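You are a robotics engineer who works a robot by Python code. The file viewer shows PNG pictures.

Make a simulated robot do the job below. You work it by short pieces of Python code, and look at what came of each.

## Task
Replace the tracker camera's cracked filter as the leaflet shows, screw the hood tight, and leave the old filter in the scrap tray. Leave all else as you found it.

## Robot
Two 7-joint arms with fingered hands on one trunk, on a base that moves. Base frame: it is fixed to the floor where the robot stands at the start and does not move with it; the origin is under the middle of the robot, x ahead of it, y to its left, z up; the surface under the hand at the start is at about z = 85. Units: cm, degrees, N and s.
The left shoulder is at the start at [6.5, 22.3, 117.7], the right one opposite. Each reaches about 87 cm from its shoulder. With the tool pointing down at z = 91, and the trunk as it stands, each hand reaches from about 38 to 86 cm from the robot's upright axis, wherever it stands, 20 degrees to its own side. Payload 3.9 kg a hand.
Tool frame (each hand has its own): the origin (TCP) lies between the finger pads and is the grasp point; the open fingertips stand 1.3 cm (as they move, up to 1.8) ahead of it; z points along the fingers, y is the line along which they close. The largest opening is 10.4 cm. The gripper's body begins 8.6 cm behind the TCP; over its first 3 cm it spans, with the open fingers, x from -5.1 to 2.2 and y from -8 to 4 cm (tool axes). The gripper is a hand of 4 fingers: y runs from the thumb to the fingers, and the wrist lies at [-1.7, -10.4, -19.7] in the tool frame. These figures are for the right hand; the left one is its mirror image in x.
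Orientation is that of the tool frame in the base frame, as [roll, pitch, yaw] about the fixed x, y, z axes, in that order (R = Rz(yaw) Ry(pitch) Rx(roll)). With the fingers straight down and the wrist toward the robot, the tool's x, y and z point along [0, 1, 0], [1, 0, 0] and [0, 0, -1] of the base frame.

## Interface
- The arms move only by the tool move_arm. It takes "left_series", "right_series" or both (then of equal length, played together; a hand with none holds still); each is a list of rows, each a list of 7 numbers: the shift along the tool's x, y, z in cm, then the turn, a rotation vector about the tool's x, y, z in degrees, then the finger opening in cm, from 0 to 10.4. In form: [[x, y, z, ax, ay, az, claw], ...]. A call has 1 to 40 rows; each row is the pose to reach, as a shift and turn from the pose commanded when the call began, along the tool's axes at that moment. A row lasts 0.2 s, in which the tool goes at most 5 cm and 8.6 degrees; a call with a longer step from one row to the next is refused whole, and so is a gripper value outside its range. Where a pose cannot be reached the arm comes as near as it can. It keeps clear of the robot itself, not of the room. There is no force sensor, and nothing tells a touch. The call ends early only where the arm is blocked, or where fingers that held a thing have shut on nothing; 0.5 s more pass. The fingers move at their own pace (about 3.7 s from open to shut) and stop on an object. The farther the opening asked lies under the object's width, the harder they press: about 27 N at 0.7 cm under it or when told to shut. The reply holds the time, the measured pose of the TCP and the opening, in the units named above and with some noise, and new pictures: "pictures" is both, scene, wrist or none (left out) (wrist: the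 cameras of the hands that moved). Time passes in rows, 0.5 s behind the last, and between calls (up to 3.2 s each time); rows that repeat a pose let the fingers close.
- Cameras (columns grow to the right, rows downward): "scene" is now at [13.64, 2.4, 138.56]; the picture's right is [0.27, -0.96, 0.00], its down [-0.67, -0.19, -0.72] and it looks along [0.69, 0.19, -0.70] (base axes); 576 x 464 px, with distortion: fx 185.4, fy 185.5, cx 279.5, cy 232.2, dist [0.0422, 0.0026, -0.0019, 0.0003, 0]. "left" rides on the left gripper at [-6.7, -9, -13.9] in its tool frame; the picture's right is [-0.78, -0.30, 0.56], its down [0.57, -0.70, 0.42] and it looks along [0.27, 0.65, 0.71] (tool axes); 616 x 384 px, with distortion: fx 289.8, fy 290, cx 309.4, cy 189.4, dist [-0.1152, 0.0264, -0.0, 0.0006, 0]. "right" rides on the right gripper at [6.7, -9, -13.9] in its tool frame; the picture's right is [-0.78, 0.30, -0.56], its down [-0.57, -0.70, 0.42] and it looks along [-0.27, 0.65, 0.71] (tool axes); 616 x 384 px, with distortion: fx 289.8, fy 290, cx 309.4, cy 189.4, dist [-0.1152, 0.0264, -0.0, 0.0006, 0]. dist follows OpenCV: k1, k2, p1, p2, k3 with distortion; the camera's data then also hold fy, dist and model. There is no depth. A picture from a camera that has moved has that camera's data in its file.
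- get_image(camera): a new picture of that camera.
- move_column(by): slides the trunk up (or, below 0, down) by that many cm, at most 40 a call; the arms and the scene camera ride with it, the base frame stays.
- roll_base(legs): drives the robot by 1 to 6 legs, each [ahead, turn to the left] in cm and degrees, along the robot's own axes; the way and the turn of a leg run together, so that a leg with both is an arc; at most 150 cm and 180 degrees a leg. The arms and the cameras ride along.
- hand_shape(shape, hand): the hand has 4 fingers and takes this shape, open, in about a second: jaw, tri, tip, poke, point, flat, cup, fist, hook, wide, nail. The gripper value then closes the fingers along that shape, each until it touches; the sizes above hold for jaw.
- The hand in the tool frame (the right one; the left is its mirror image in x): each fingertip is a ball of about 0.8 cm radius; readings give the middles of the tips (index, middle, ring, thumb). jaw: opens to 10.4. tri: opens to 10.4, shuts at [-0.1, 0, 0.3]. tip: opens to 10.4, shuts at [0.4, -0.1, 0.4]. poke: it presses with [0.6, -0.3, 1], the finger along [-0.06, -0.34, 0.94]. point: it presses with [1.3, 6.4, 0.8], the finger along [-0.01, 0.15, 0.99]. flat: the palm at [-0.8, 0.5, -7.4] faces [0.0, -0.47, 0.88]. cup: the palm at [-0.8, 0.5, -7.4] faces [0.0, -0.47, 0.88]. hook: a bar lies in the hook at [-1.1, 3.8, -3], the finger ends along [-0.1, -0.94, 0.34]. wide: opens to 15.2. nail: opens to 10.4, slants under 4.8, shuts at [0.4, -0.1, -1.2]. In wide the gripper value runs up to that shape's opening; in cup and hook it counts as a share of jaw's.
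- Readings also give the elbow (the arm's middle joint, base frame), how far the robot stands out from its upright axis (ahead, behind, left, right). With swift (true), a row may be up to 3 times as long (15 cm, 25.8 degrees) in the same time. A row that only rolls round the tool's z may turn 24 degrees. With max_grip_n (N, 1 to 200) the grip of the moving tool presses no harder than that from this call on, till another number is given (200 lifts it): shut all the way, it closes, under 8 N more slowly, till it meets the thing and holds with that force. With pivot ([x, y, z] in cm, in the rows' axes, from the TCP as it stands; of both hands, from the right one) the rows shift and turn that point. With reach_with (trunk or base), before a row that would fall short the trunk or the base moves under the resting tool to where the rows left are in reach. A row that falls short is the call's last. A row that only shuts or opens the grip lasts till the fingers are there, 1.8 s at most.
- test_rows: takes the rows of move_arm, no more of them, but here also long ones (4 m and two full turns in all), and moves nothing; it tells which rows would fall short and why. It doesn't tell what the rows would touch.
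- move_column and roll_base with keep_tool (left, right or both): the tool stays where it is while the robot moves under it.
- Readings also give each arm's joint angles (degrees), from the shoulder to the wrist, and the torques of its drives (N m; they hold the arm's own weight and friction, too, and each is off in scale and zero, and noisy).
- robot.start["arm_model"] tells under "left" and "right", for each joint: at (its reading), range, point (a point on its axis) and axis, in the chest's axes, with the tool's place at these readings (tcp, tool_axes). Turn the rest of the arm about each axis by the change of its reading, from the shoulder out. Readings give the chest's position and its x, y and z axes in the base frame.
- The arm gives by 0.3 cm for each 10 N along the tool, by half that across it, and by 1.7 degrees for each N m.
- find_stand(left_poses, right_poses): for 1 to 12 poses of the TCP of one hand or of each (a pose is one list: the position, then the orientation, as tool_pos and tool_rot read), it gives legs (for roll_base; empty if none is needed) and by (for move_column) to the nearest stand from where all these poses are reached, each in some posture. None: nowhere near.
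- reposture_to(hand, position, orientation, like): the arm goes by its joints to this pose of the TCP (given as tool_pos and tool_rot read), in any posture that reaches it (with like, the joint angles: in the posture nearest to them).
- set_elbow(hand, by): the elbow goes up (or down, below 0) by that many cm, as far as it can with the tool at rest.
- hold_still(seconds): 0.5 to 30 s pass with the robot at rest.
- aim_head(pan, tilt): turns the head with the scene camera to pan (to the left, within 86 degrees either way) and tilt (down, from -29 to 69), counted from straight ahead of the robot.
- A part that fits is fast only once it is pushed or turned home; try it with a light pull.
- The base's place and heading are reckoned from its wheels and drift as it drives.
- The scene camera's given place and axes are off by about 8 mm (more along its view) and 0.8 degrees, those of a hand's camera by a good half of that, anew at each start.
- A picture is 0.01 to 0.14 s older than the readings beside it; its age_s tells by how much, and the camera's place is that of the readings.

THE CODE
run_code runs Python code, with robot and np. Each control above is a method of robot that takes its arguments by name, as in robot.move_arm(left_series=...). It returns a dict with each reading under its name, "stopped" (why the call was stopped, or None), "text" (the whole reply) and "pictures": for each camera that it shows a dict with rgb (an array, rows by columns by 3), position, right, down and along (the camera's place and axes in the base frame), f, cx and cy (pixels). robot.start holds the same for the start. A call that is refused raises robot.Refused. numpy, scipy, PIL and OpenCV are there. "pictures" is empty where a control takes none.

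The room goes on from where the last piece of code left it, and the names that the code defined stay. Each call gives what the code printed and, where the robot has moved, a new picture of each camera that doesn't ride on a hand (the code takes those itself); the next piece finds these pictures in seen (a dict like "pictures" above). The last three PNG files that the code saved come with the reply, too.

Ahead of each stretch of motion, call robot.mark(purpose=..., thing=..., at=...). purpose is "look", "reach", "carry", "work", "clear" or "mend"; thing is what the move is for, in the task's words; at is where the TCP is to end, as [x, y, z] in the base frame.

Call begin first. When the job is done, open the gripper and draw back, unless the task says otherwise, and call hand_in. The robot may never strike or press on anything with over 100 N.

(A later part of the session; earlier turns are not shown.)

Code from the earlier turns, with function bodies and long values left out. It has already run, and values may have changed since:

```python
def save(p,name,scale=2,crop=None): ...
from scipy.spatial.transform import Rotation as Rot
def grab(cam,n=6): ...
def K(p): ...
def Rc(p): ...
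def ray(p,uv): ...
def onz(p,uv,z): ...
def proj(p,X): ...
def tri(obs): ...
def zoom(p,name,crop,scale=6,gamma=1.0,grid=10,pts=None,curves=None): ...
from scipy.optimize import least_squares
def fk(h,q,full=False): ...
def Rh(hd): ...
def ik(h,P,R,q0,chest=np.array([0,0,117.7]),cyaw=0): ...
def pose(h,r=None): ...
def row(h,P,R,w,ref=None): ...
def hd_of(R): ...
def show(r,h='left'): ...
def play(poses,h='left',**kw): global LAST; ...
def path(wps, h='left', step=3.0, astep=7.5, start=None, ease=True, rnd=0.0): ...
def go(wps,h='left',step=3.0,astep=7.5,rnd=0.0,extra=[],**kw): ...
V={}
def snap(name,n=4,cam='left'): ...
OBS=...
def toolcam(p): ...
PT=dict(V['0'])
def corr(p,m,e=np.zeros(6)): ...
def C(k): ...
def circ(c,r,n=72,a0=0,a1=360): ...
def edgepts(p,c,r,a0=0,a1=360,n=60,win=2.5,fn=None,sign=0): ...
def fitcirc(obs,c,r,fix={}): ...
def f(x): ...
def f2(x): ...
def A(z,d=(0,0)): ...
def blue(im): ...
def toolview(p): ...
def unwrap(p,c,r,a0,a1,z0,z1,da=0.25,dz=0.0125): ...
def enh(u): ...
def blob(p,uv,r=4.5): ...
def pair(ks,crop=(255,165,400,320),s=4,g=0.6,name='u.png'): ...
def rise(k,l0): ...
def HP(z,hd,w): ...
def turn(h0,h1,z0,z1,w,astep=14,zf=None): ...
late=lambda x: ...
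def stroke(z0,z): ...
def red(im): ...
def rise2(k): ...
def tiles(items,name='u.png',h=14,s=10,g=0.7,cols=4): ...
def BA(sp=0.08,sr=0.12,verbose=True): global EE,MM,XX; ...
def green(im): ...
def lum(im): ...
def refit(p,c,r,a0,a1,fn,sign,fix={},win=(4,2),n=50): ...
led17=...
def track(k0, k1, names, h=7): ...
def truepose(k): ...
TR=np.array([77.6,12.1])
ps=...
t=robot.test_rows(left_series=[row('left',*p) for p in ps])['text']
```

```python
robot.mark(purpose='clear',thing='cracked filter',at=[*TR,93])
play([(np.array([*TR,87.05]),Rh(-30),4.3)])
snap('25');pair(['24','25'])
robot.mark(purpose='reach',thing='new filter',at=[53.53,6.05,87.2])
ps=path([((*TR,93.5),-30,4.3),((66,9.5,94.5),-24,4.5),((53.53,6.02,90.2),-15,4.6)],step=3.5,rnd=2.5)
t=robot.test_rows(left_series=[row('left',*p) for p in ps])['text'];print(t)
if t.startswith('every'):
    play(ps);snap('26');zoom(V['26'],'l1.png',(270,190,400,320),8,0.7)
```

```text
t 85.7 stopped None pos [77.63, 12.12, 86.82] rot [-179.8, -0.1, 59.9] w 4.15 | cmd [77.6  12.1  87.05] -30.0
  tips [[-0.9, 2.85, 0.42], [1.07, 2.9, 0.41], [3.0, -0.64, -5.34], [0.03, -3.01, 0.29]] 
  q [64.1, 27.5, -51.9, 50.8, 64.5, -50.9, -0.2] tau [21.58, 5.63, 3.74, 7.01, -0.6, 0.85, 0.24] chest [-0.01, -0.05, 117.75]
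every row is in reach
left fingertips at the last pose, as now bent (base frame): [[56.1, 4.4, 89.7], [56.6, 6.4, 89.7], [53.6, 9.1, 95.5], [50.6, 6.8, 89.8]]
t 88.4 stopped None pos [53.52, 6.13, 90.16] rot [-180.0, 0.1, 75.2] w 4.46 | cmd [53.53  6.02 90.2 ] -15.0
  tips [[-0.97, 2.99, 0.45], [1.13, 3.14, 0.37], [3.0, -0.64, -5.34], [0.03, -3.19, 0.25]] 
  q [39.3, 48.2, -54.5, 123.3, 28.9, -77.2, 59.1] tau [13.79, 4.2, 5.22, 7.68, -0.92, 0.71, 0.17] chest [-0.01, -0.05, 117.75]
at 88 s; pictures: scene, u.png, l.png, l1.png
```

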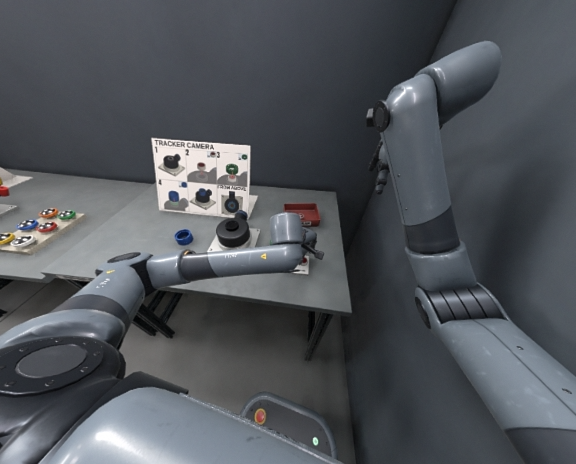

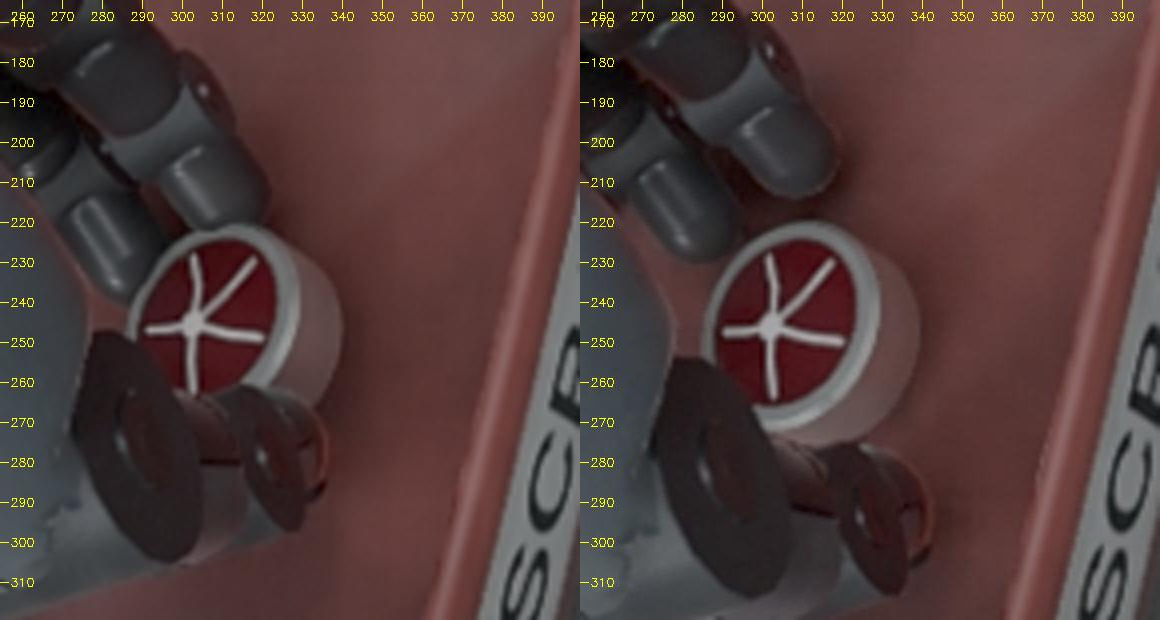

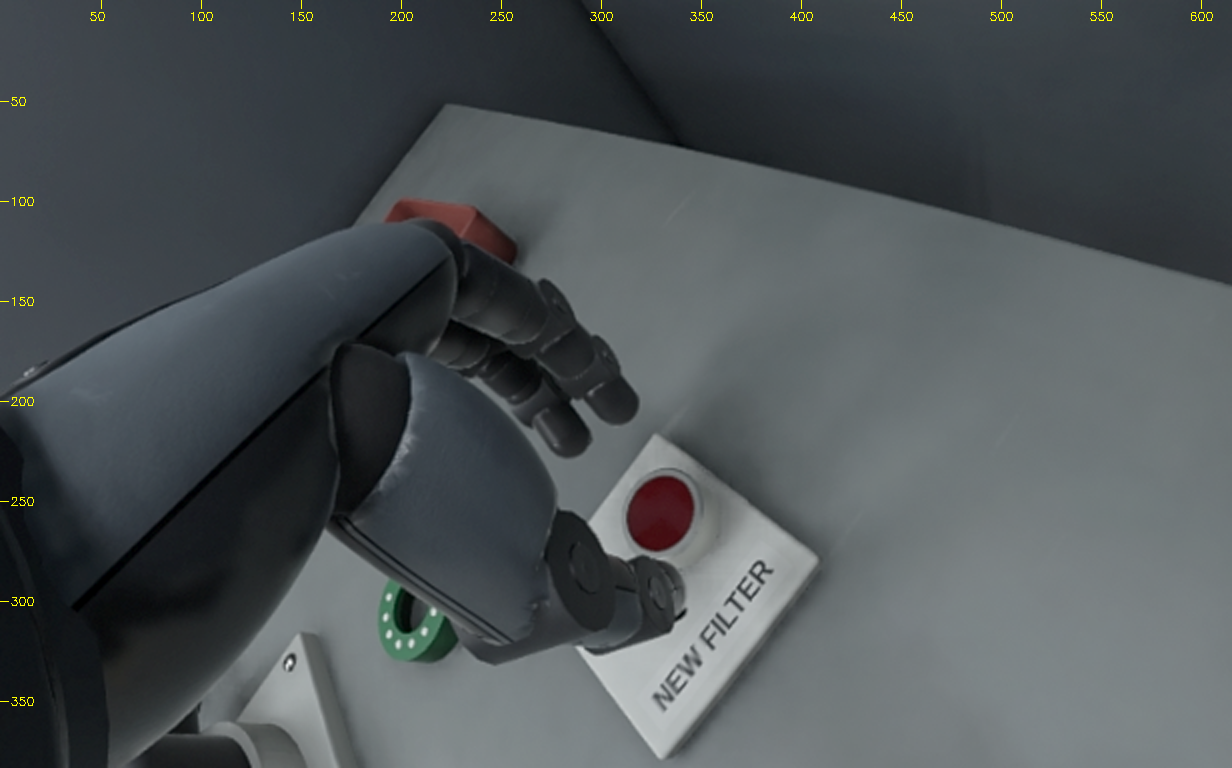

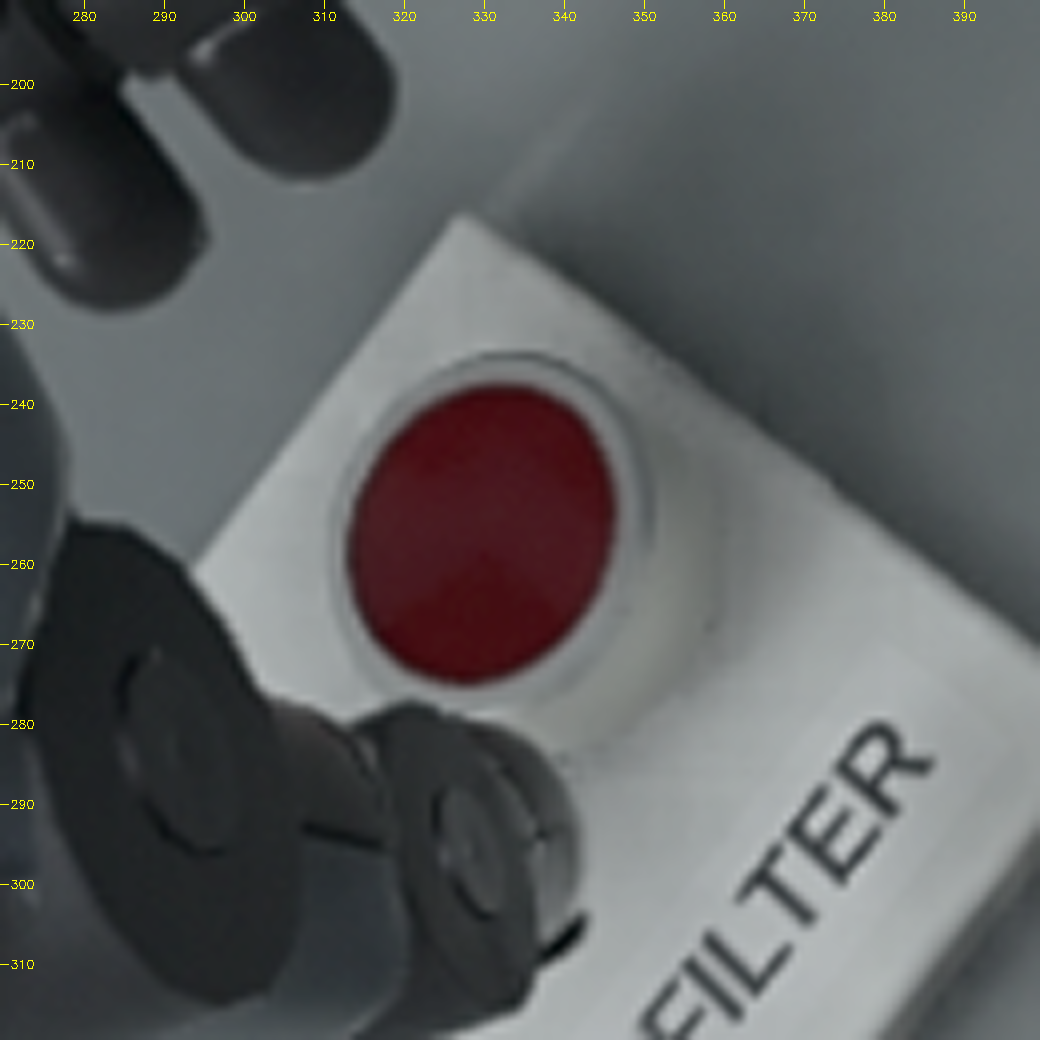

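```python
def circ3(c,n,r,a):
    n=n/np.linalg.norm(n);u=np.array([1,0,0.])-n[0]*n;u/=np.linalg.norm(u);v=np.cross(n,u)
    return c+r*(np.outer(np.cos(a),u)+np.outer(np.sin(a),v))
def fittilt(p,sets,c0):
    # sets: (pixels, radius, offset along axis)
    RS=[]
    for uvs,r,h in sets:
        rs=[ray(p,uv) for uv in uvs];RS.append((np.array([a for a,b in rs]),np.array([b for a,b in rs]),r,h))
    def f(x):
        n=np.array([x[3],x[4],1.]);n/=np.linalg.norm(n);out=[]
        for O,D,r,h in RS:
            c=x[:3]+h*n;X=O+D*(((c-O)@n)/(D@n))[:,None];out.append(np.linalg.norm(X-c,axis=1)-r)
        return np.concatenate(out)
    s=least_squares(f,np.r_[c0,0,0],loss='soft_l1',f_scale=0.02);return s.x[:3],np.degrees(s.x[3:]),round(float(np.median(abs(s.fun))),3)
for k,z in [('21',-3.07),('26',-2.95)]:
    p=toolview(V[k]);x,er,e=refit(p,[0,0,z],1.27,0,360,red,-1,fix={2:z},win=(5,2));print(k,x,er,fittilt(p,[(e,1.27,0)],x[:3]))
for k in ['22','23','25']:
    p=toolview(V[k]);x,er,e=refit(p,[0,0,0],1.27,-150,80,red,-1,fix={2:0},win=(5,2));print(k,x,er,fittilt(p,[(e,1.27,0)],x[:3]))
    if k=='25': print('foot',fitcirc([(p,[(339.3,246),(336,260),(327,272)])],[0,0,-1.5],1.57,fix={0:x[0],1:x[1],3:1.57}))
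track('16','23',['cNR','sNR','cFR','cardFL','cardFR','sFR']);track('17','22',['cNR','sNR','cFR','cardFL','cardFR'])
OBS['cardFR']['26']=(327,215.5);OBS['cardNR']['26']=(409,279);OBS['cardNL']['26']=(331,379);OBS['sFR']['26']=(144.5,331)
BA(verbose=False)
x,er,e=refit(C('26'),[53.53,6.05,87.2],1.27,0,360,red,-1,fix={2:87.2},win=(5,2));x2,er,e2=refit(C('19'),[53.53,6.05,87.2],1.27,0,360,red,-1,fix={2:87.2},win=(5,2))
print(fitcirc([(C('26'),e),(C('19'),e2)],x[:3],1.27),XX['cardFR'])
for k in ['21','22','23','26']: print(k,truepose(k)[0],V[k]['cmd'][0])
p=C('23')
bt,er=fitcirc([(p,[(373.5,261),(368,281),(358,291.5),(369,243),(347,228.7),(338,230.3)])],A(94.4),2.43,fix={0:56.54,1:33.78});print('boss top',bt,er)
st,er=fitcirc([(p,[(363,261),(358,276),(348,284),(339,285.5),(359.5,246),(345,237.5),(352,239)])],A(94.2),1.6,fix={2:bt[2]});print('seat',st,er)
zoom(V['23'],'l1.png',(320,220,390,305),12,0.35,curves=[proj(p,circ(y[:3],y[3])) for y in (bt,st)])
```

```text
21 [-0.04  0.09 -3.07  1.27] 0.008 (array([-0.08,  0.06, -3.  ]), array([0.24, 0.  ]), 0.007)
26 [ 0.17  0.15 -2.95  1.28] 0.008 (array([ 0.13,  0.12, -2.89]), array([ 0.57, -1.1 ]), 0.007)
22 [0.11 0.07 0.   1.25] 0.015 (array([-0.3 , -0.17,  0.58]), array([3.51, 2.26]), 0.007)
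23 [ 0.07 -0.01  0.    1.17] 0.015 (array([-0.23, -0.11,  0.39]), array([6.42, 3.66]), 0.012)
25 [0.05 0.1  0.   1.27] 0.009 (array([-0.2 , -0.04,  0.35]), array([1.24, 1.71]), 0.011)
foot (array([ 0.05,  0.1 , -1.29,  1.57]), 0.001)
  23 cNR [517.12 250.92] [-1.5  -0.25] 0.998
  23 sNR [495.67 254.4 ] [-1.25 -0.25] 0.981
  23 cFR [377.33 176.01] [-1.  0.] 0.993
  23 cardFL [546.92 112.99] [-1.5  0. ] 0.992
  23 cardFR [587.54  47.92] [-2.    0.25] 0.998
  23 sFR [378.7  188.12] [-1.  0.] 0.92
  22 cNR [518.93 240.05] [-1.25 -2.  ] 0.995
  22 sNR [494.42 244.1 ] [-1.5 -2. ] 0.971
  22 cFR [364.91 162.01] [-1. -1.] 0.994
  22 cardFL [550.31  88.85] [-1.25 -1.75] 0.996
  22 cardFR [595.51  17.66] [-1.5 -1.5] 0.998
cost 84.11653658474938 dof 167 m [-0.    0.11  0.53 -0.25  0.21  0.22] sd [0.05 0.06 0.08 0.12 0.09 0.11]
(array([53.56,  6.08, 87.2 ,  1.28]), 0.01) [57.18  4.57 85.7 ]
21 [56.6  33.68 98.47] [56.52 33.75 98.6 ]
22 [56.58 33.7  95.37] [56.52 33.72 95.5 ]
23 [56.41 33.7  98.73] [56.52 33.72 98.8 ]
26 [53.36  5.98 90.16] [53.53  6.02 90.2 ]
boss top [56.54 33.78 94.19  2.44] 0.017
seat [56.62 33.78 94.19  1.73] 0.012
at 88 s; pictures: l1.png
```

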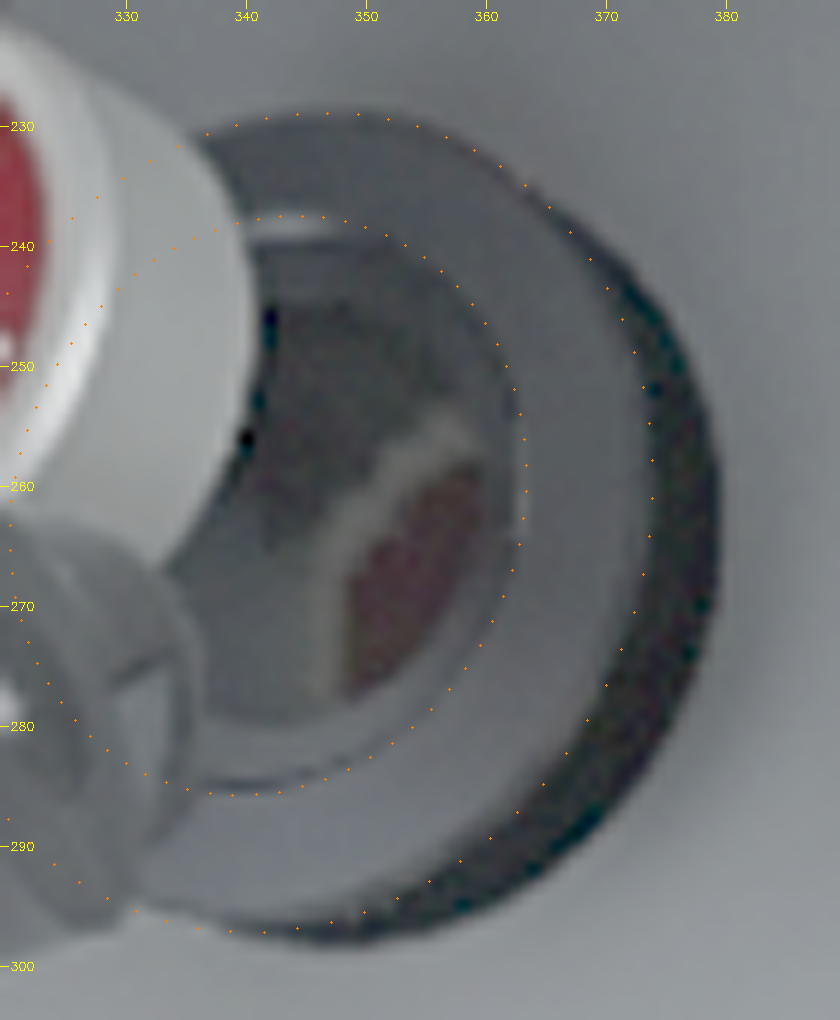

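```python
robot.mark(purpose='reach',thing='new filter',at=[53.57,6.04,87.15])
go([((53.57,6.04,87.15),-15,4.1)],step=1.2,extra=[1.8,1.8,1.8],max_grip_n=6)
snap('27')
zoom(V['27'],'l1.png',(250,180,390,320),8,0.6)
```

```text
t 90.9 stopped None pos [53.53, 6.21, 87.17] rot [-179.9, 0.1, 75.1] w 2.75 | cmd [53.57  6.04 87.15] -15.0
  tips [[-0.86, 2.12, 0.42], [1.15, 2.1, 0.3], [3.07, -0.7, -6.21], [0.06, -2.09, 0.32]] 
  q [37.1, 47.2, -56.5, 120.6, 25.5, -73.9, 59.1] tau [13.42, 3.82, 4.86, 8.23, -0.93, 0.58, 0.22] chest [-0.02, -0.05, 117.74]
at 91 s; pictures: scene, l.png, l1.png
```

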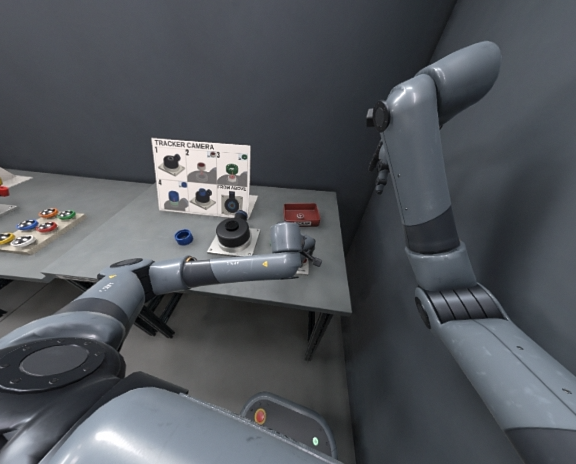

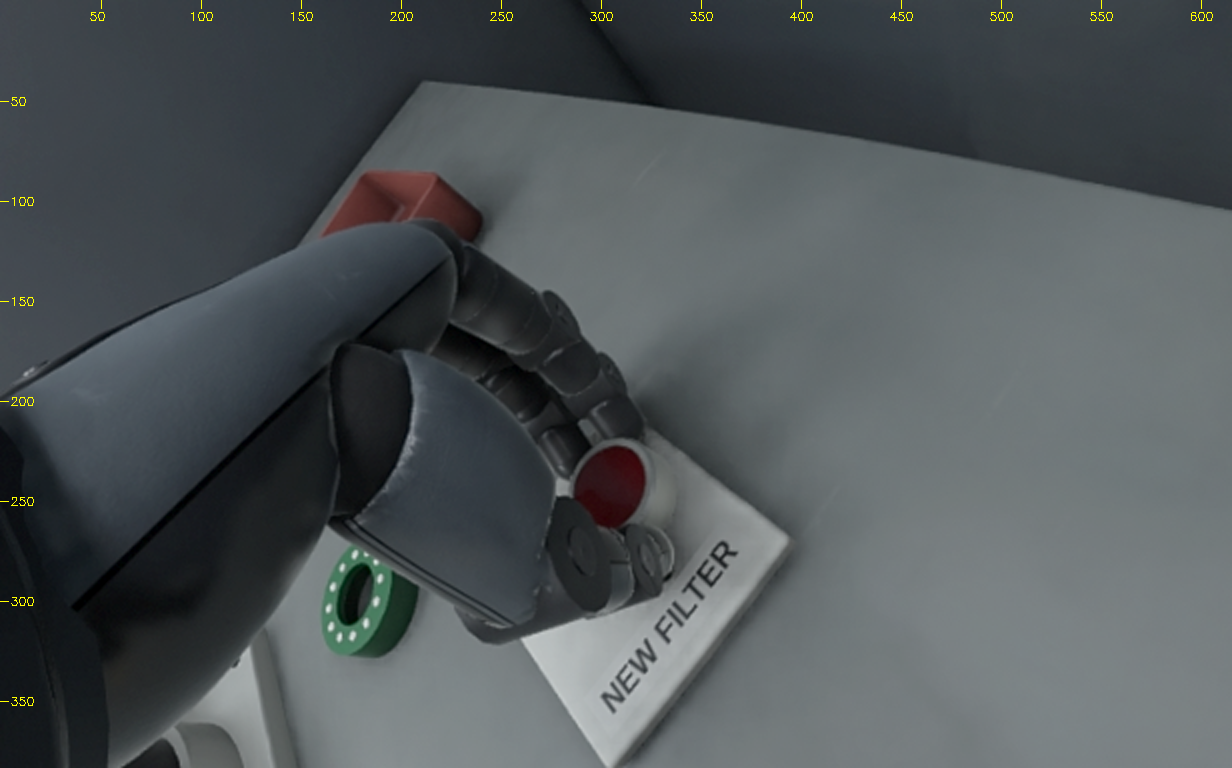

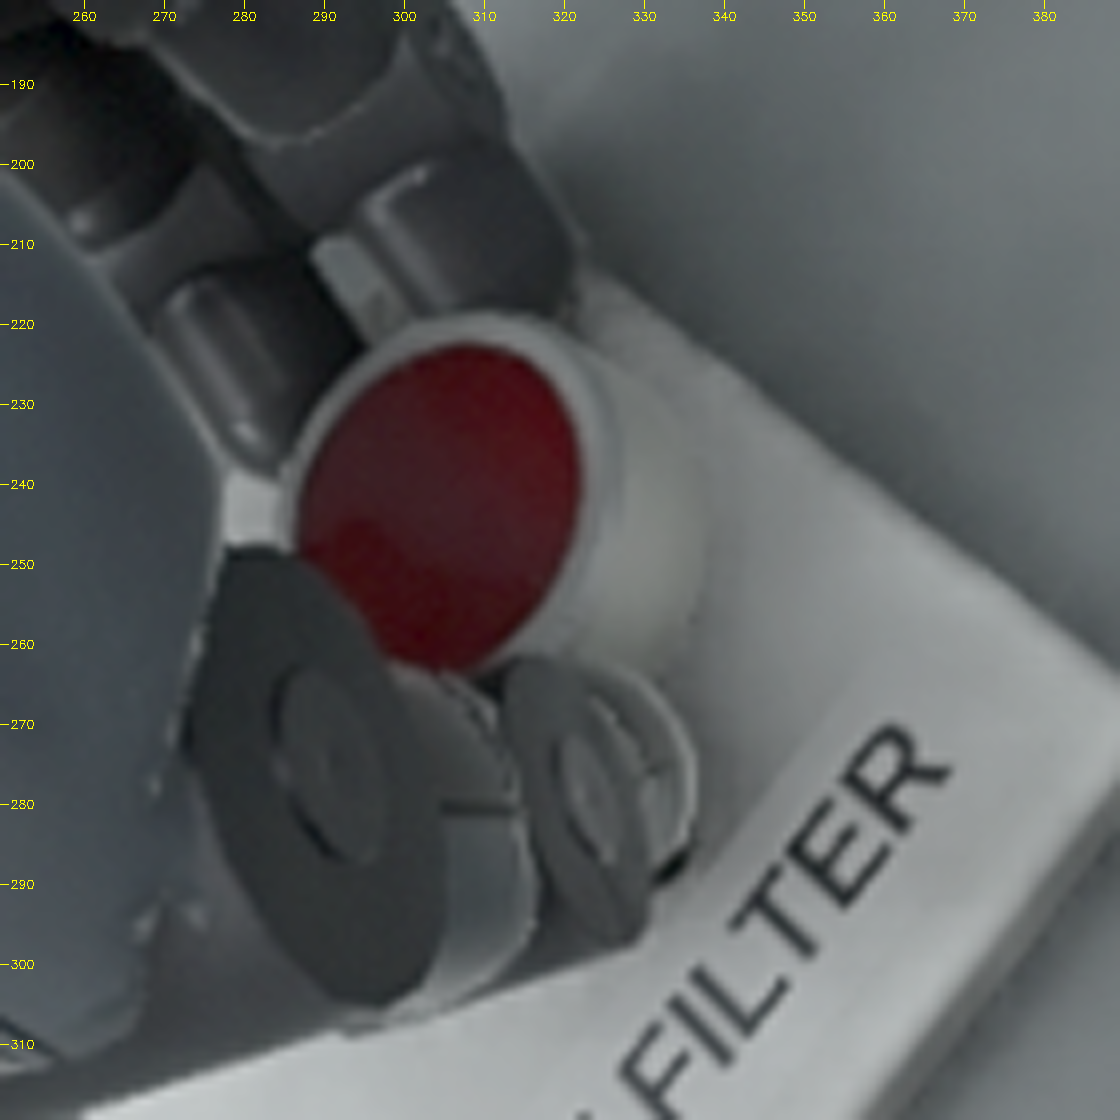

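```python
robot.mark(purpose='carry',thing='new filter',at=[56.5,33.7,95.4])
st=(np.array([53.57,6.04,88.6]),Rh(-15),1.8)
ps=[(np.array([53.57,6.04,87.6]),Rh(-15),1.8),st]+path([((53.7,7,94),-15,1.8),((55.5,22,99.5),-15,1.8),((56.5,33.7,99.2),-15,1.8),((56.5,33.7,97.2),-15,1.8)],step=3.0,rnd=2.0,start=st)
play(ps);snap('28');pair(['27','28'],(270,195,385,310),5)
```

```text
t 94.4 stopped None pos [56.56, 33.83, 97.21] rot [-180.0, 0.2, 75.1] w 2.73 | cmd [56.5 33.7 97.2] -15.0
  tips [[-0.86, 2.12, 0.42], [1.15, 2.1, 0.3], [3.01, -0.47, -6.48], [0.06, -2.09, 0.32]] 
  q [16.7, 83.3, -17.4, 118.4, 70.1, -57.1, 24.3] tau [11.46, 8.98, 6.03, 3.66, -0.85, 0.77, 0.29] chest [-0.01, -0.05, 117.71]
at 94 s; pictures: scene, l.png, u.png
```

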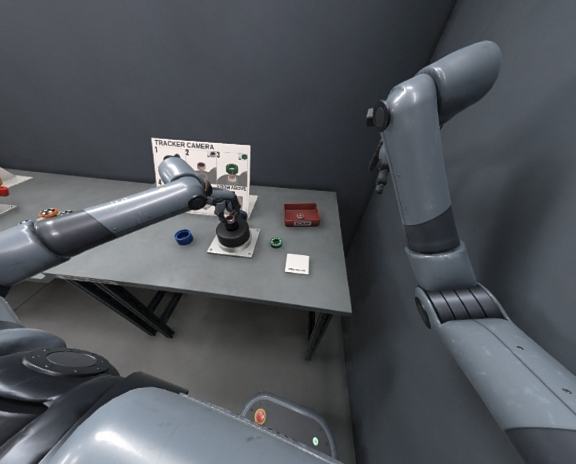

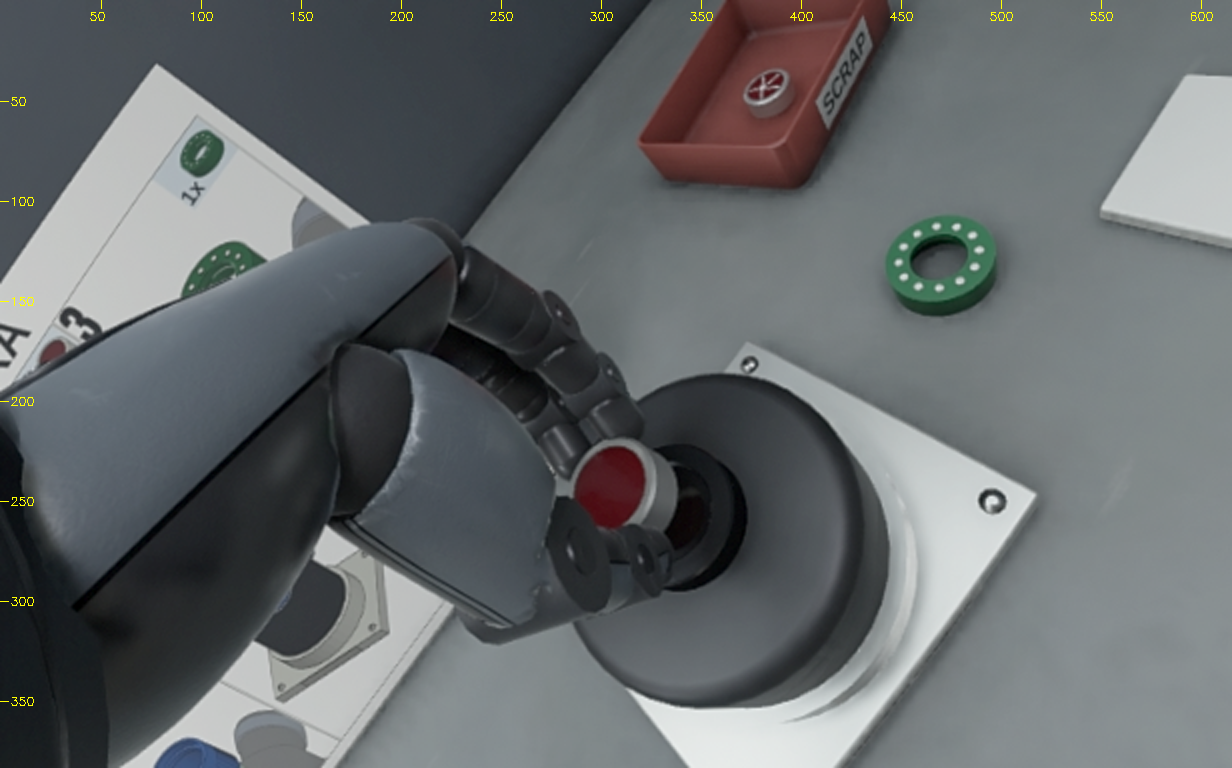

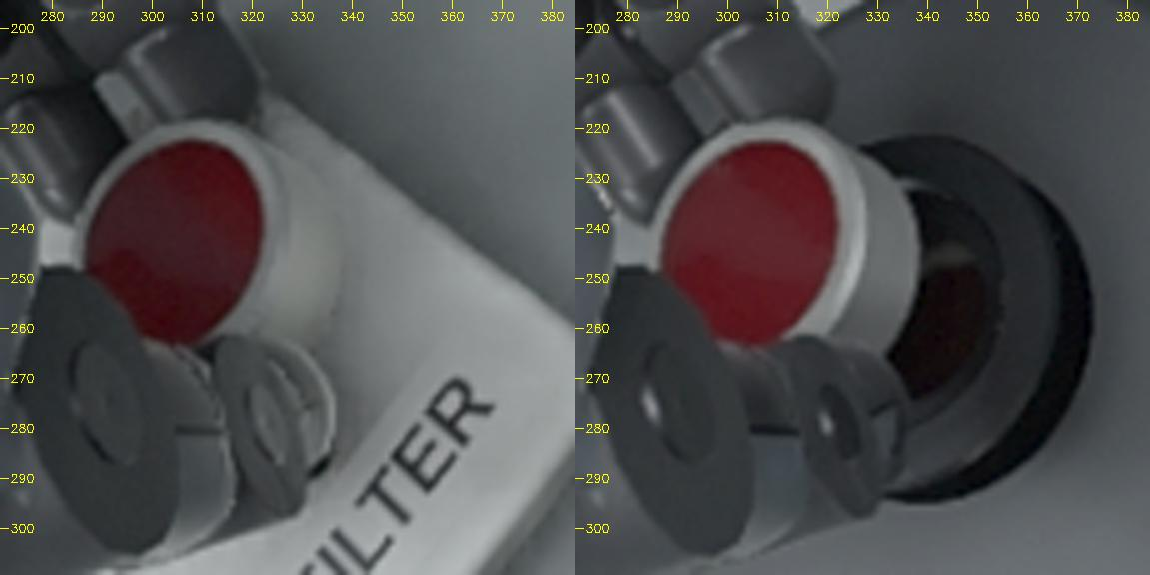

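```python
track('21','28',['cNR','sNR','cFR','cardFL','cardFR','sFR']);track('26','27',['cardNR']);OBS['cardNL']['27']=(304.5,385)
del OBS['cardNL']['27']
BA(verbose=False)
def refs(k):
    p=C(k)
    b,er,e=refit(p,[56.55,33.76,93.05],2.41,-175,-75,lum,1,fix={2:93.05,3:2.41},win=(3,2))
    o,er2,e=refit(p,[56.55,33.76,92.6],6.1,-60,30,lum,1,fix={2:92.6,3:6.1},win=(6,2))
    print(k,'TCP',truepose(k)[0],'cmd',V[k]['cmd'][0],'boss foot',b,er,'body',o,er2)
for k in ['21','22','23','28']: refs(k)
print('27',truepose('27')[0])
for k in ['21','22']: print(k,refit(C(k),A(95.4),1.27,-150,60,red,-1,fix={2:95.4,3:1.27})[:2])
dz=87.2-truepose('27')[0][2];z=truepose('28')[0][2]+dz
print(dz,'held',refit(C('28'),A(z),1.27,-150,60,red,-1,fix={2:z,3:1.27})[:2])
p=toolview(V['28']);print(refit(p,[0,0,dz],1.27,-130,70,red,-1,fix={2:dz,3:1.27})[:2])
```

```text
28 cNR [518.54 246.37] [1.5 0.5] 0.997
  28 sNR [495.75 250.02] [1.5 0.5] 0.987
  28 cFR [372.98 169.96] [1.  0.5] 0.993
  28 cardFL [549.29 103.61] [1.5 0.5] 0.995
  28 cardFR [591.8   36.55] [1.75 0.  ] 0.998
  28 sFR [374.42 181.29] [ 1.25 -0.25] 0.763
  27 cardNR [394.48 269.13] [ 3.   -0.25] 0.993
cost 87.5183529827272 dof 179 m [-0.01  0.12  0.52 -0.24  0.23  0.25] sd [0.05 0.06 0.08 0.12 0.09 0.1 ]
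21 TCP [56.59 33.67 98.47] cmd [56.52 33.75 98.6 ] boss foot [56.57 33.73 93.05  2.41] 0.007 body [56.33 33.81 92.6   6.1 ] 0.023
22 TCP [56.57 33.7  95.36] cmd [56.52 33.72 95.5 ] boss foot [56.58 33.73 93.05  2.41] 0.006 body [56.49 33.98 92.6   6.1 ] 0.034
23 TCP [56.41 33.7  98.73] cmd [56.52 33.72 98.8 ] boss foot [56.56 33.75 93.05  2.41] 0.006 body [56.48 34.   92.6   6.1 ] 0.024
28 TCP [56.47 33.81 97.26] cmd [56.5 33.7 97.2] boss foot [56.57 33.73 93.05  2.41] 0.007 body [56.26 33.72 92.6   6.1 ] 0.062
27 [53.43  5.98 87.14]
21 (array([56.58, 33.78, 95.4 ,  1.27]), 0.008)
22 (array([56.66, 33.73, 95.4 ,  1.27]), 0.017)
0.06338688738898668 held (array([56.66, 33.9 , 97.33,  1.27]), 0.008)
(array([0.17, 0.14, 0.06, 1.27]), 0.008)
at 94 s; pictures: none, as the robot has not moved
```

```python
play([(np.array([56.43,33.6,z]),Rh(-15),1.8) for z in (96.7,96.2,95.85)])
snap('29');track('22','29',['cNR','sNR','cFR','cardFL','cardFR']);BA(verbose=False);refs('29')
z=truepose('29')[0][2]+dz
print('held',refit(C('29'),A(z),1.27,-150,60,red,-1,fix={2:z,3:1.27})[:2])
pair(['22','29'],(270,195,385,310),5,0.5)
```

```text
t 95.3 stopped None pos [56.42, 33.63, 95.7] rot [-179.9, 0.2, 75.1] w 2.73 | cmd [56.43 33.6  95.85] -15.0
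  tips [[-0.86, 2.12, 0.42], [1.15, 2.1, 0.3], [3.01, -0.47, -6.48], [0.06, -2.09, 0.32]] 
  q [15.7, 82.3, -18.6, 118.5, 67.9, -55.9, 24.9] tau [11.04, 9.04, 6.21, 4.06, -0.84, 0.91, 0.27] chest [-0.0, -0.03, 117.71]
  29 cNR [514.93 241.07] [ 1.75 -1.25] 0.996
  29 sNR [491.   244.81] [ 1.75 -1.25] 0.974
  29 cFR [364.66 162.93] [ 1. -1.] 0.996
  29 cardFL [547.21  92.63] [ 1.   -1.25] 0.997
  29 cardFR [591.74  23.07] [ 0.75 -1.25] 0.996
cost 90.84223511168327 dof 189 m [-0.01  0.12  0.52 -0.23  0.23  0.25] sd [0.05 0.06 0.07 0.12 0.08 0.1 ]
29 TCP [56.32 33.62 95.72] cmd [56.43 33.6  95.85] boss foot [56.56 33.72 93.05  2.41] 0.007 body [56.41 33.87 92.6   6.1 ] 0.015
held (array([56.51, 33.71, 95.78,  1.27]), 0.007)
at 95 s; pictures: scene, l.png, u.png
```

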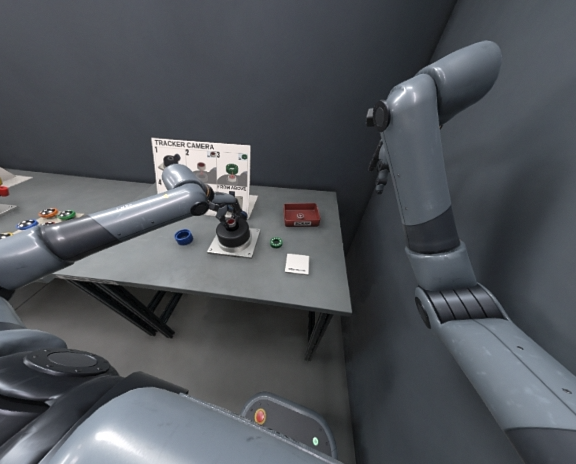

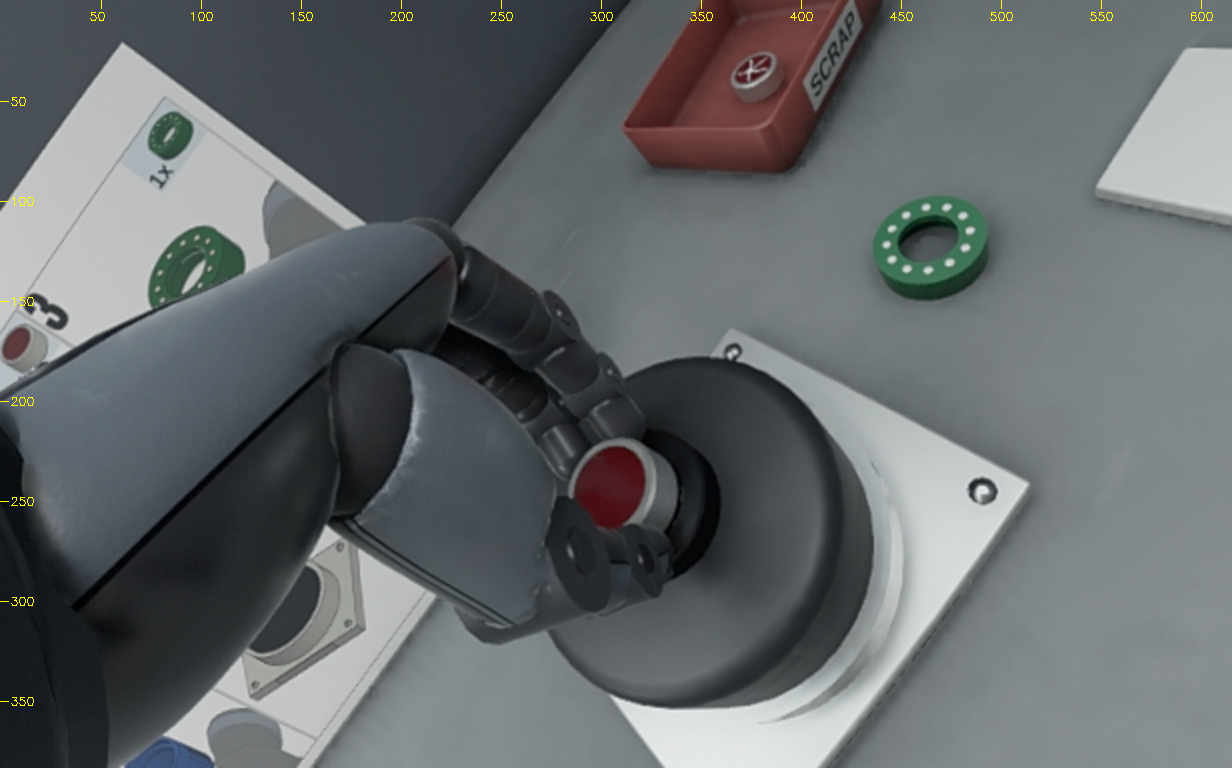

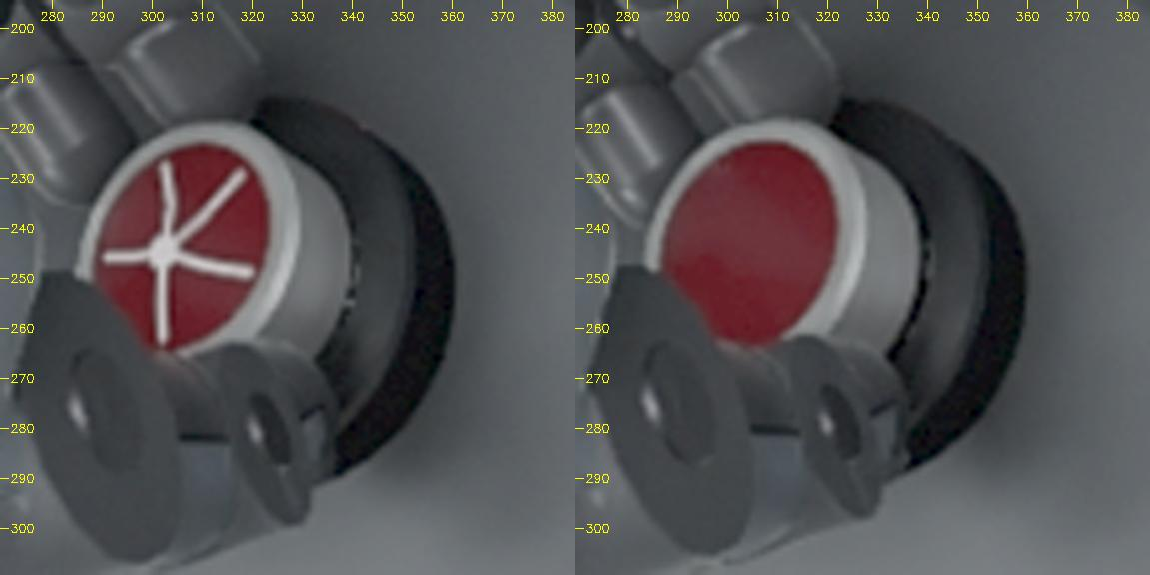

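```python
play([(np.array([56.49,33.64,z]),Rh(-15),1.8) for z in (95.6,95.35)])
snap('30');track('22','30',['cNR','sNR','cFR','cardFL','cardFR']);BA(verbose=False);refs('30')
z=truepose('30')[0][2]+dz
print('held',refit(C('30'),A(z),1.27,-150,60,red,-1,fix={2:z,3:1.27})[:2],refit(C('30'),A(z),1.27,-150,60,red,-1,fix={2:95.4,3:1.27})[:2])
pair(['22','30'],(270,195,385,310),5,0.5)
```

```text
t 96.0 stopped None pos [56.59, 33.52, 95.47] rot [179.9, 0.1, 75.1] w 2.74 | cmd [56.49 33.64 95.35] -15.0
  tips [[-0.86, 2.12, 0.42], [1.15, 2.1, 0.3], [3.08, -0.37, -6.46], [-0.02, -2.14, 0.13]] 
  q [15.8, 81.8, -19.0, 118.1, 67.3, -55.6, 24.7] tau [9.42, 8.47, 5.07, 3.77, -0.61, 0.63, 0.22] chest [-0.09, 0.03, 117.59]
  30 cNR [517.24 241.62] [2.25 0.5 ] 0.997
  30 sNR [492.89 245.22] [2.25 0.25] 0.973
  30 cFR [364.86 163.04] [1.5 0.5] 0.996
  30 cardFL [549.45  91.42] [1.5  0.25] 0.995
  30 cardFR [594.55  21.18] [1.25 0.25] 0.998
cost 94.7398546574478 dof 199 m [-0.01  0.12  0.53 -0.23  0.23  0.25] sd [0.05 0.06 0.07 0.12 0.08 0.1 ]
30 TCP [56.44 33.63 95.42] cmd [56.49 33.64 95.35] boss foot [56.51 33.7  93.05  2.41] 0.006 body [56.44 33.97 92.6   6.1 ] 0.024
held (array([56.62, 33.72, 95.49,  1.27]), 0.007) (array([56.69, 33.74, 95.4 ,  1.27]), 0.008)
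at 96 s; pictures: scene, l.png, u.png
```

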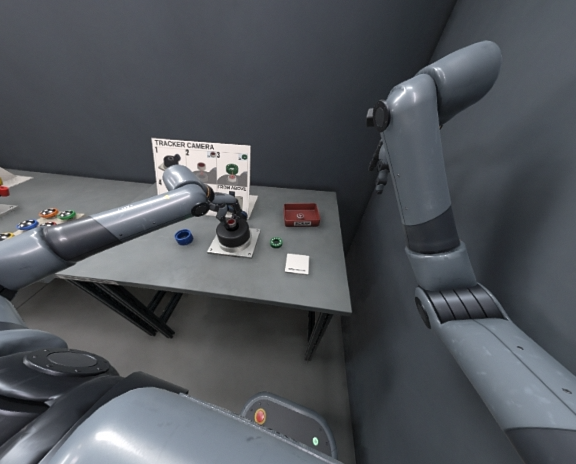

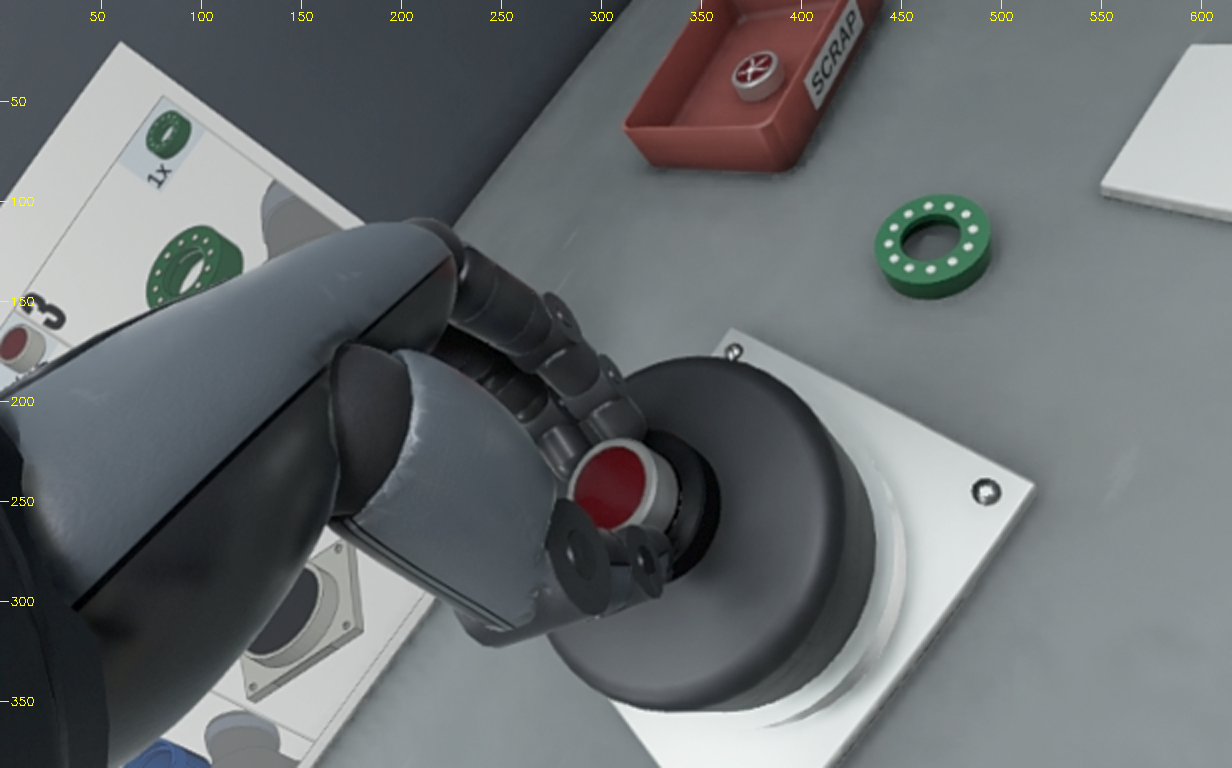

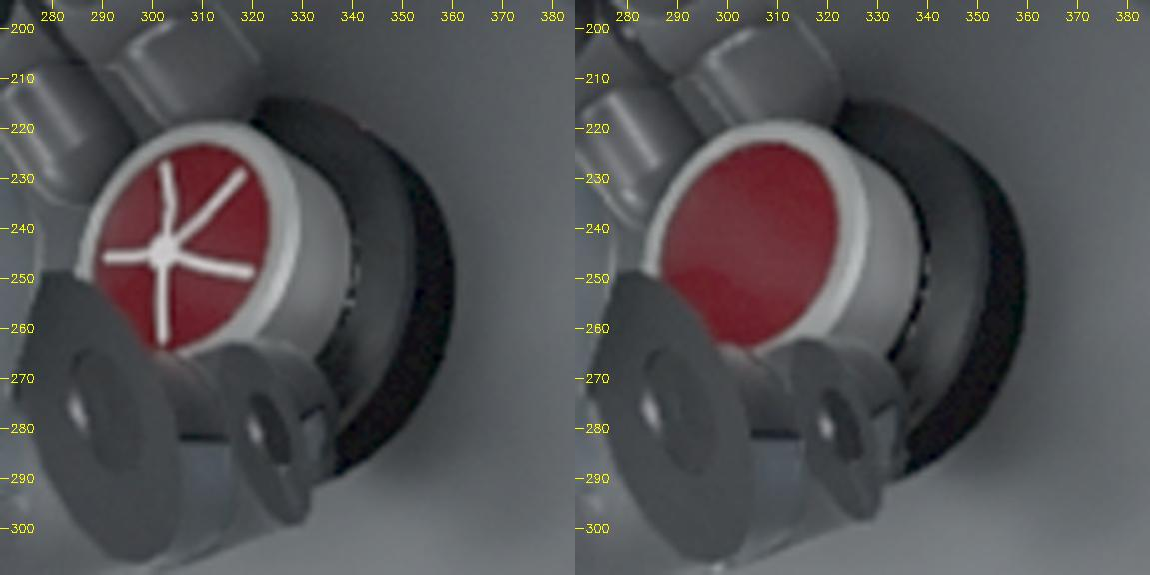

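```python
play([(np.array([56.41,33.66,95.35]),Rh(-15),1.8),(np.array([56.41,33.66,95.35]),Rh(-15),4.2)])
snap('31');track('22','31',['cNR','sNR','cFR','cardFL','cardFR']);BA(verbose=False);refs('31')
x,er,e=refit(C('31'),A(95.4),1.27,-150,60,red,-1,fix={2:95.4,3:1.27});print(x,er)
pair(['22','31'],(270,195,385,310),5,0.5)
```

```text
t 97.7 stopped None pos [56.42, 33.85, 95.2] rot [-179.9, 0.2, 75.1] w 4.34 | cmd [56.41 33.66 95.35] -15.0
  tips [[-0.89, 2.88, 0.42], [1.1, 2.99, 0.37], [2.99, -0.68, -5.53], [0.01, -2.92, 0.35]] 
  q [15.4, 82.0, -18.9, 118.3, 67.3, -55.5, 24.8] tau [11.84, 8.89, 6.16, 3.55, -0.75, 0.79, 0.23] chest [-0.06, -0.02, 117.66]
  31 cNR [516.25 238.22] [0.75 1.  ] 0.997
  31 sNR [491.91 242.41] [0.75 1.25] 0.971
  31 cFR [363.55 160.1 ] [0.   0.25] 0.984
  31 cardFL [548.53  88.38] [0.5 0.5] 0.992
  31 cardFR [594.1   17.46] [ 0.75 -0.25] 0.999
cost 97.68828374573081 dof 209 m [-0.01  0.12  0.53 -0.24  0.23  0.25] sd [0.05 0.06 0.07 0.12 0.08 0.1 ]
31 TCP [56.31 33.73 95.22] cmd [56.41 33.66 95.35] boss foot [56.52 33.74 93.05  2.41] 0.005 body [56.34 33.87 92.6   6.1 ] 0.027
[56.47 33.73 95.4   1.27] 0.006
at 98 s; pictures: scene, l.png, u.png
```

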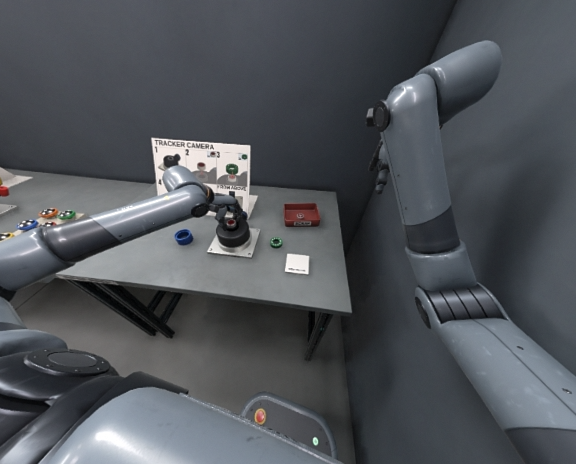

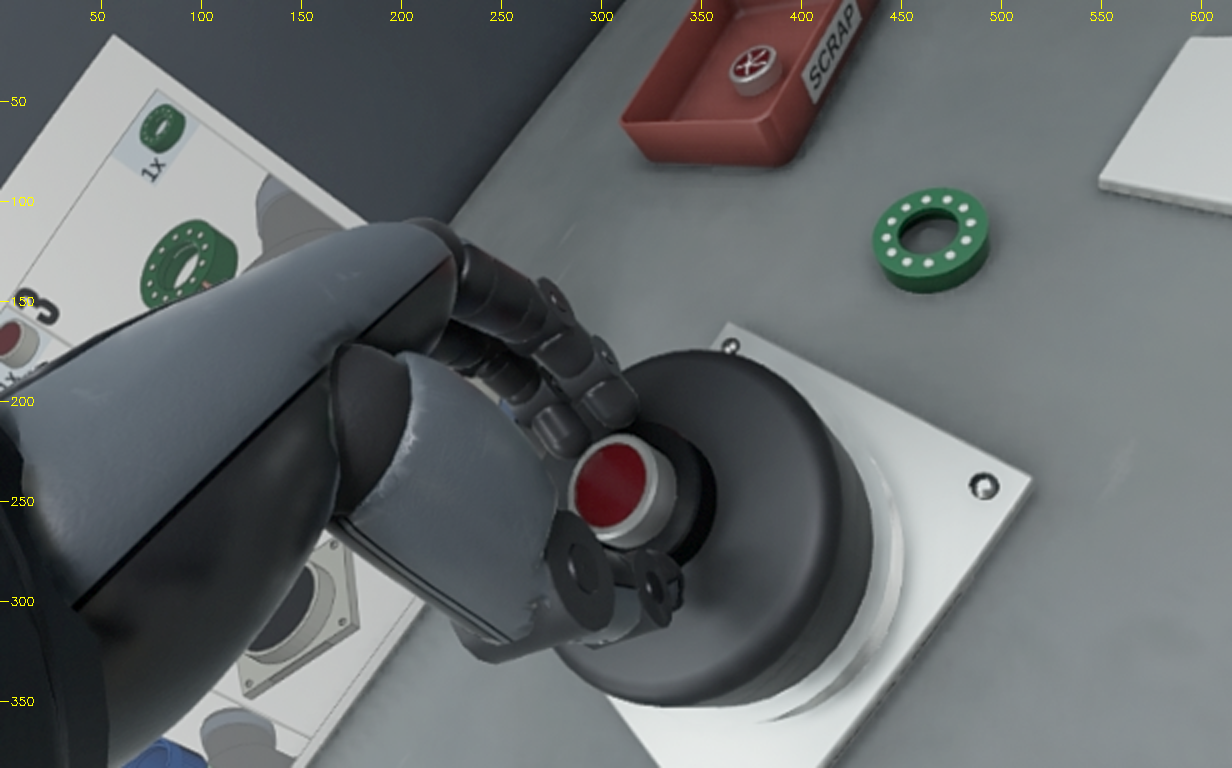

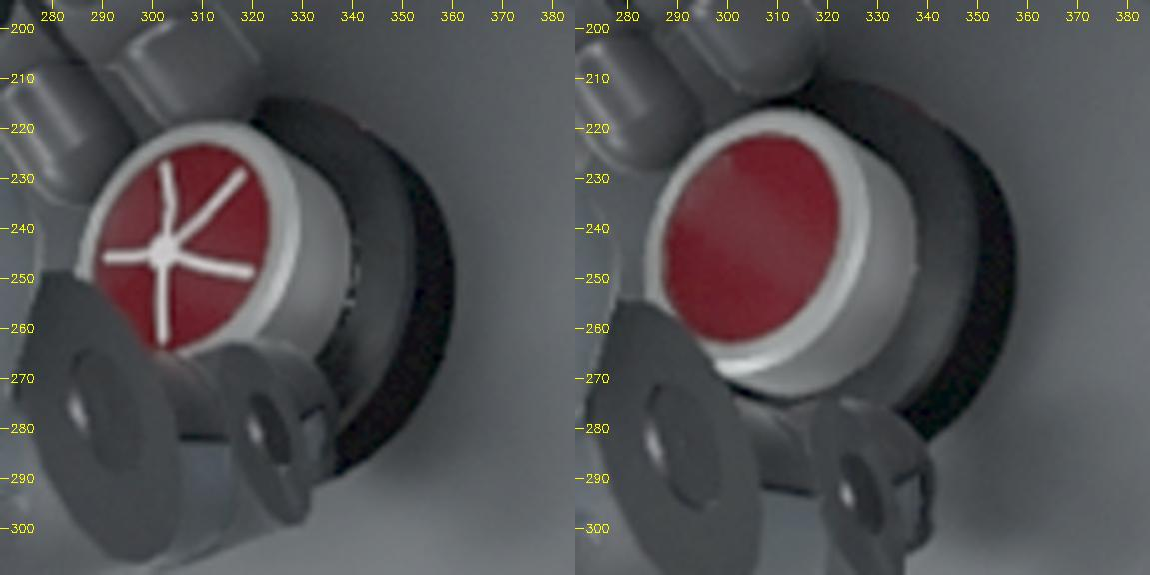

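```python
x,er,e=refit(C('31'),A(95.4),1.27,-175,95,red,-1,fix={2:95.4,3:1.27});print('tilt',fittilt(C('31'),[(e,1.27,0)],x[:3]))
p=toolview(V['20']);l20=[blob(p,np.array(uv)+[0,2]) for uv in led17[1:]];print(fitcirc([(p,l20)],[0,0,0.2],1.75,fix={3:1.75}))
p=toolview(V['19']);print(fitcirc([(p,[blob(p,np.array(uv)) for uv in led17[1:]])],[0,0,0.2],1.75,fix={3:1.75}))
robot.mark(purpose='reach',thing='LED ring',at=[59.9,18,86.3])
go([((56.41,33.66,99),-15,4.5),((58.5,24,98.7),-15,5.9),((59.92,18,92),-15,6.0),((59.92,18,88.3),-15,6.0)],step=3.2,rnd=2)
snap('32')
```

```text
tilt (array([56.43, 33.72, 95.45]), array([0.6 , 0.29]), 0.005)
(array([0.05, 0.16, 0.13, 1.75]), 0.003)
(array([0.07, 0.06, 0.29, 1.75]), 0.007)
t 100.1 stopped None pos [59.92, 18.1, 88.27] rot [-179.9, 0.2, 75.1] w 5.82 | cmd [59.92 18.   88.3 ] -15.0
  tips [[-1.0, 3.67, 0.45], [1.07, 3.8, 0.35], [3.0, -0.71, -5.33], [0.0, -3.94, 0.29]] 
  q [32.7, 56.8, -43.1, 112.9, 40.0, -63.6, 41.6] tau [13.77, 6.5, 5.63, 7.55, -0.91, 0.82, 0.21] chest [-0.06, -0.02, 117.66]
at 100 s; pictures: scene, l.png
```

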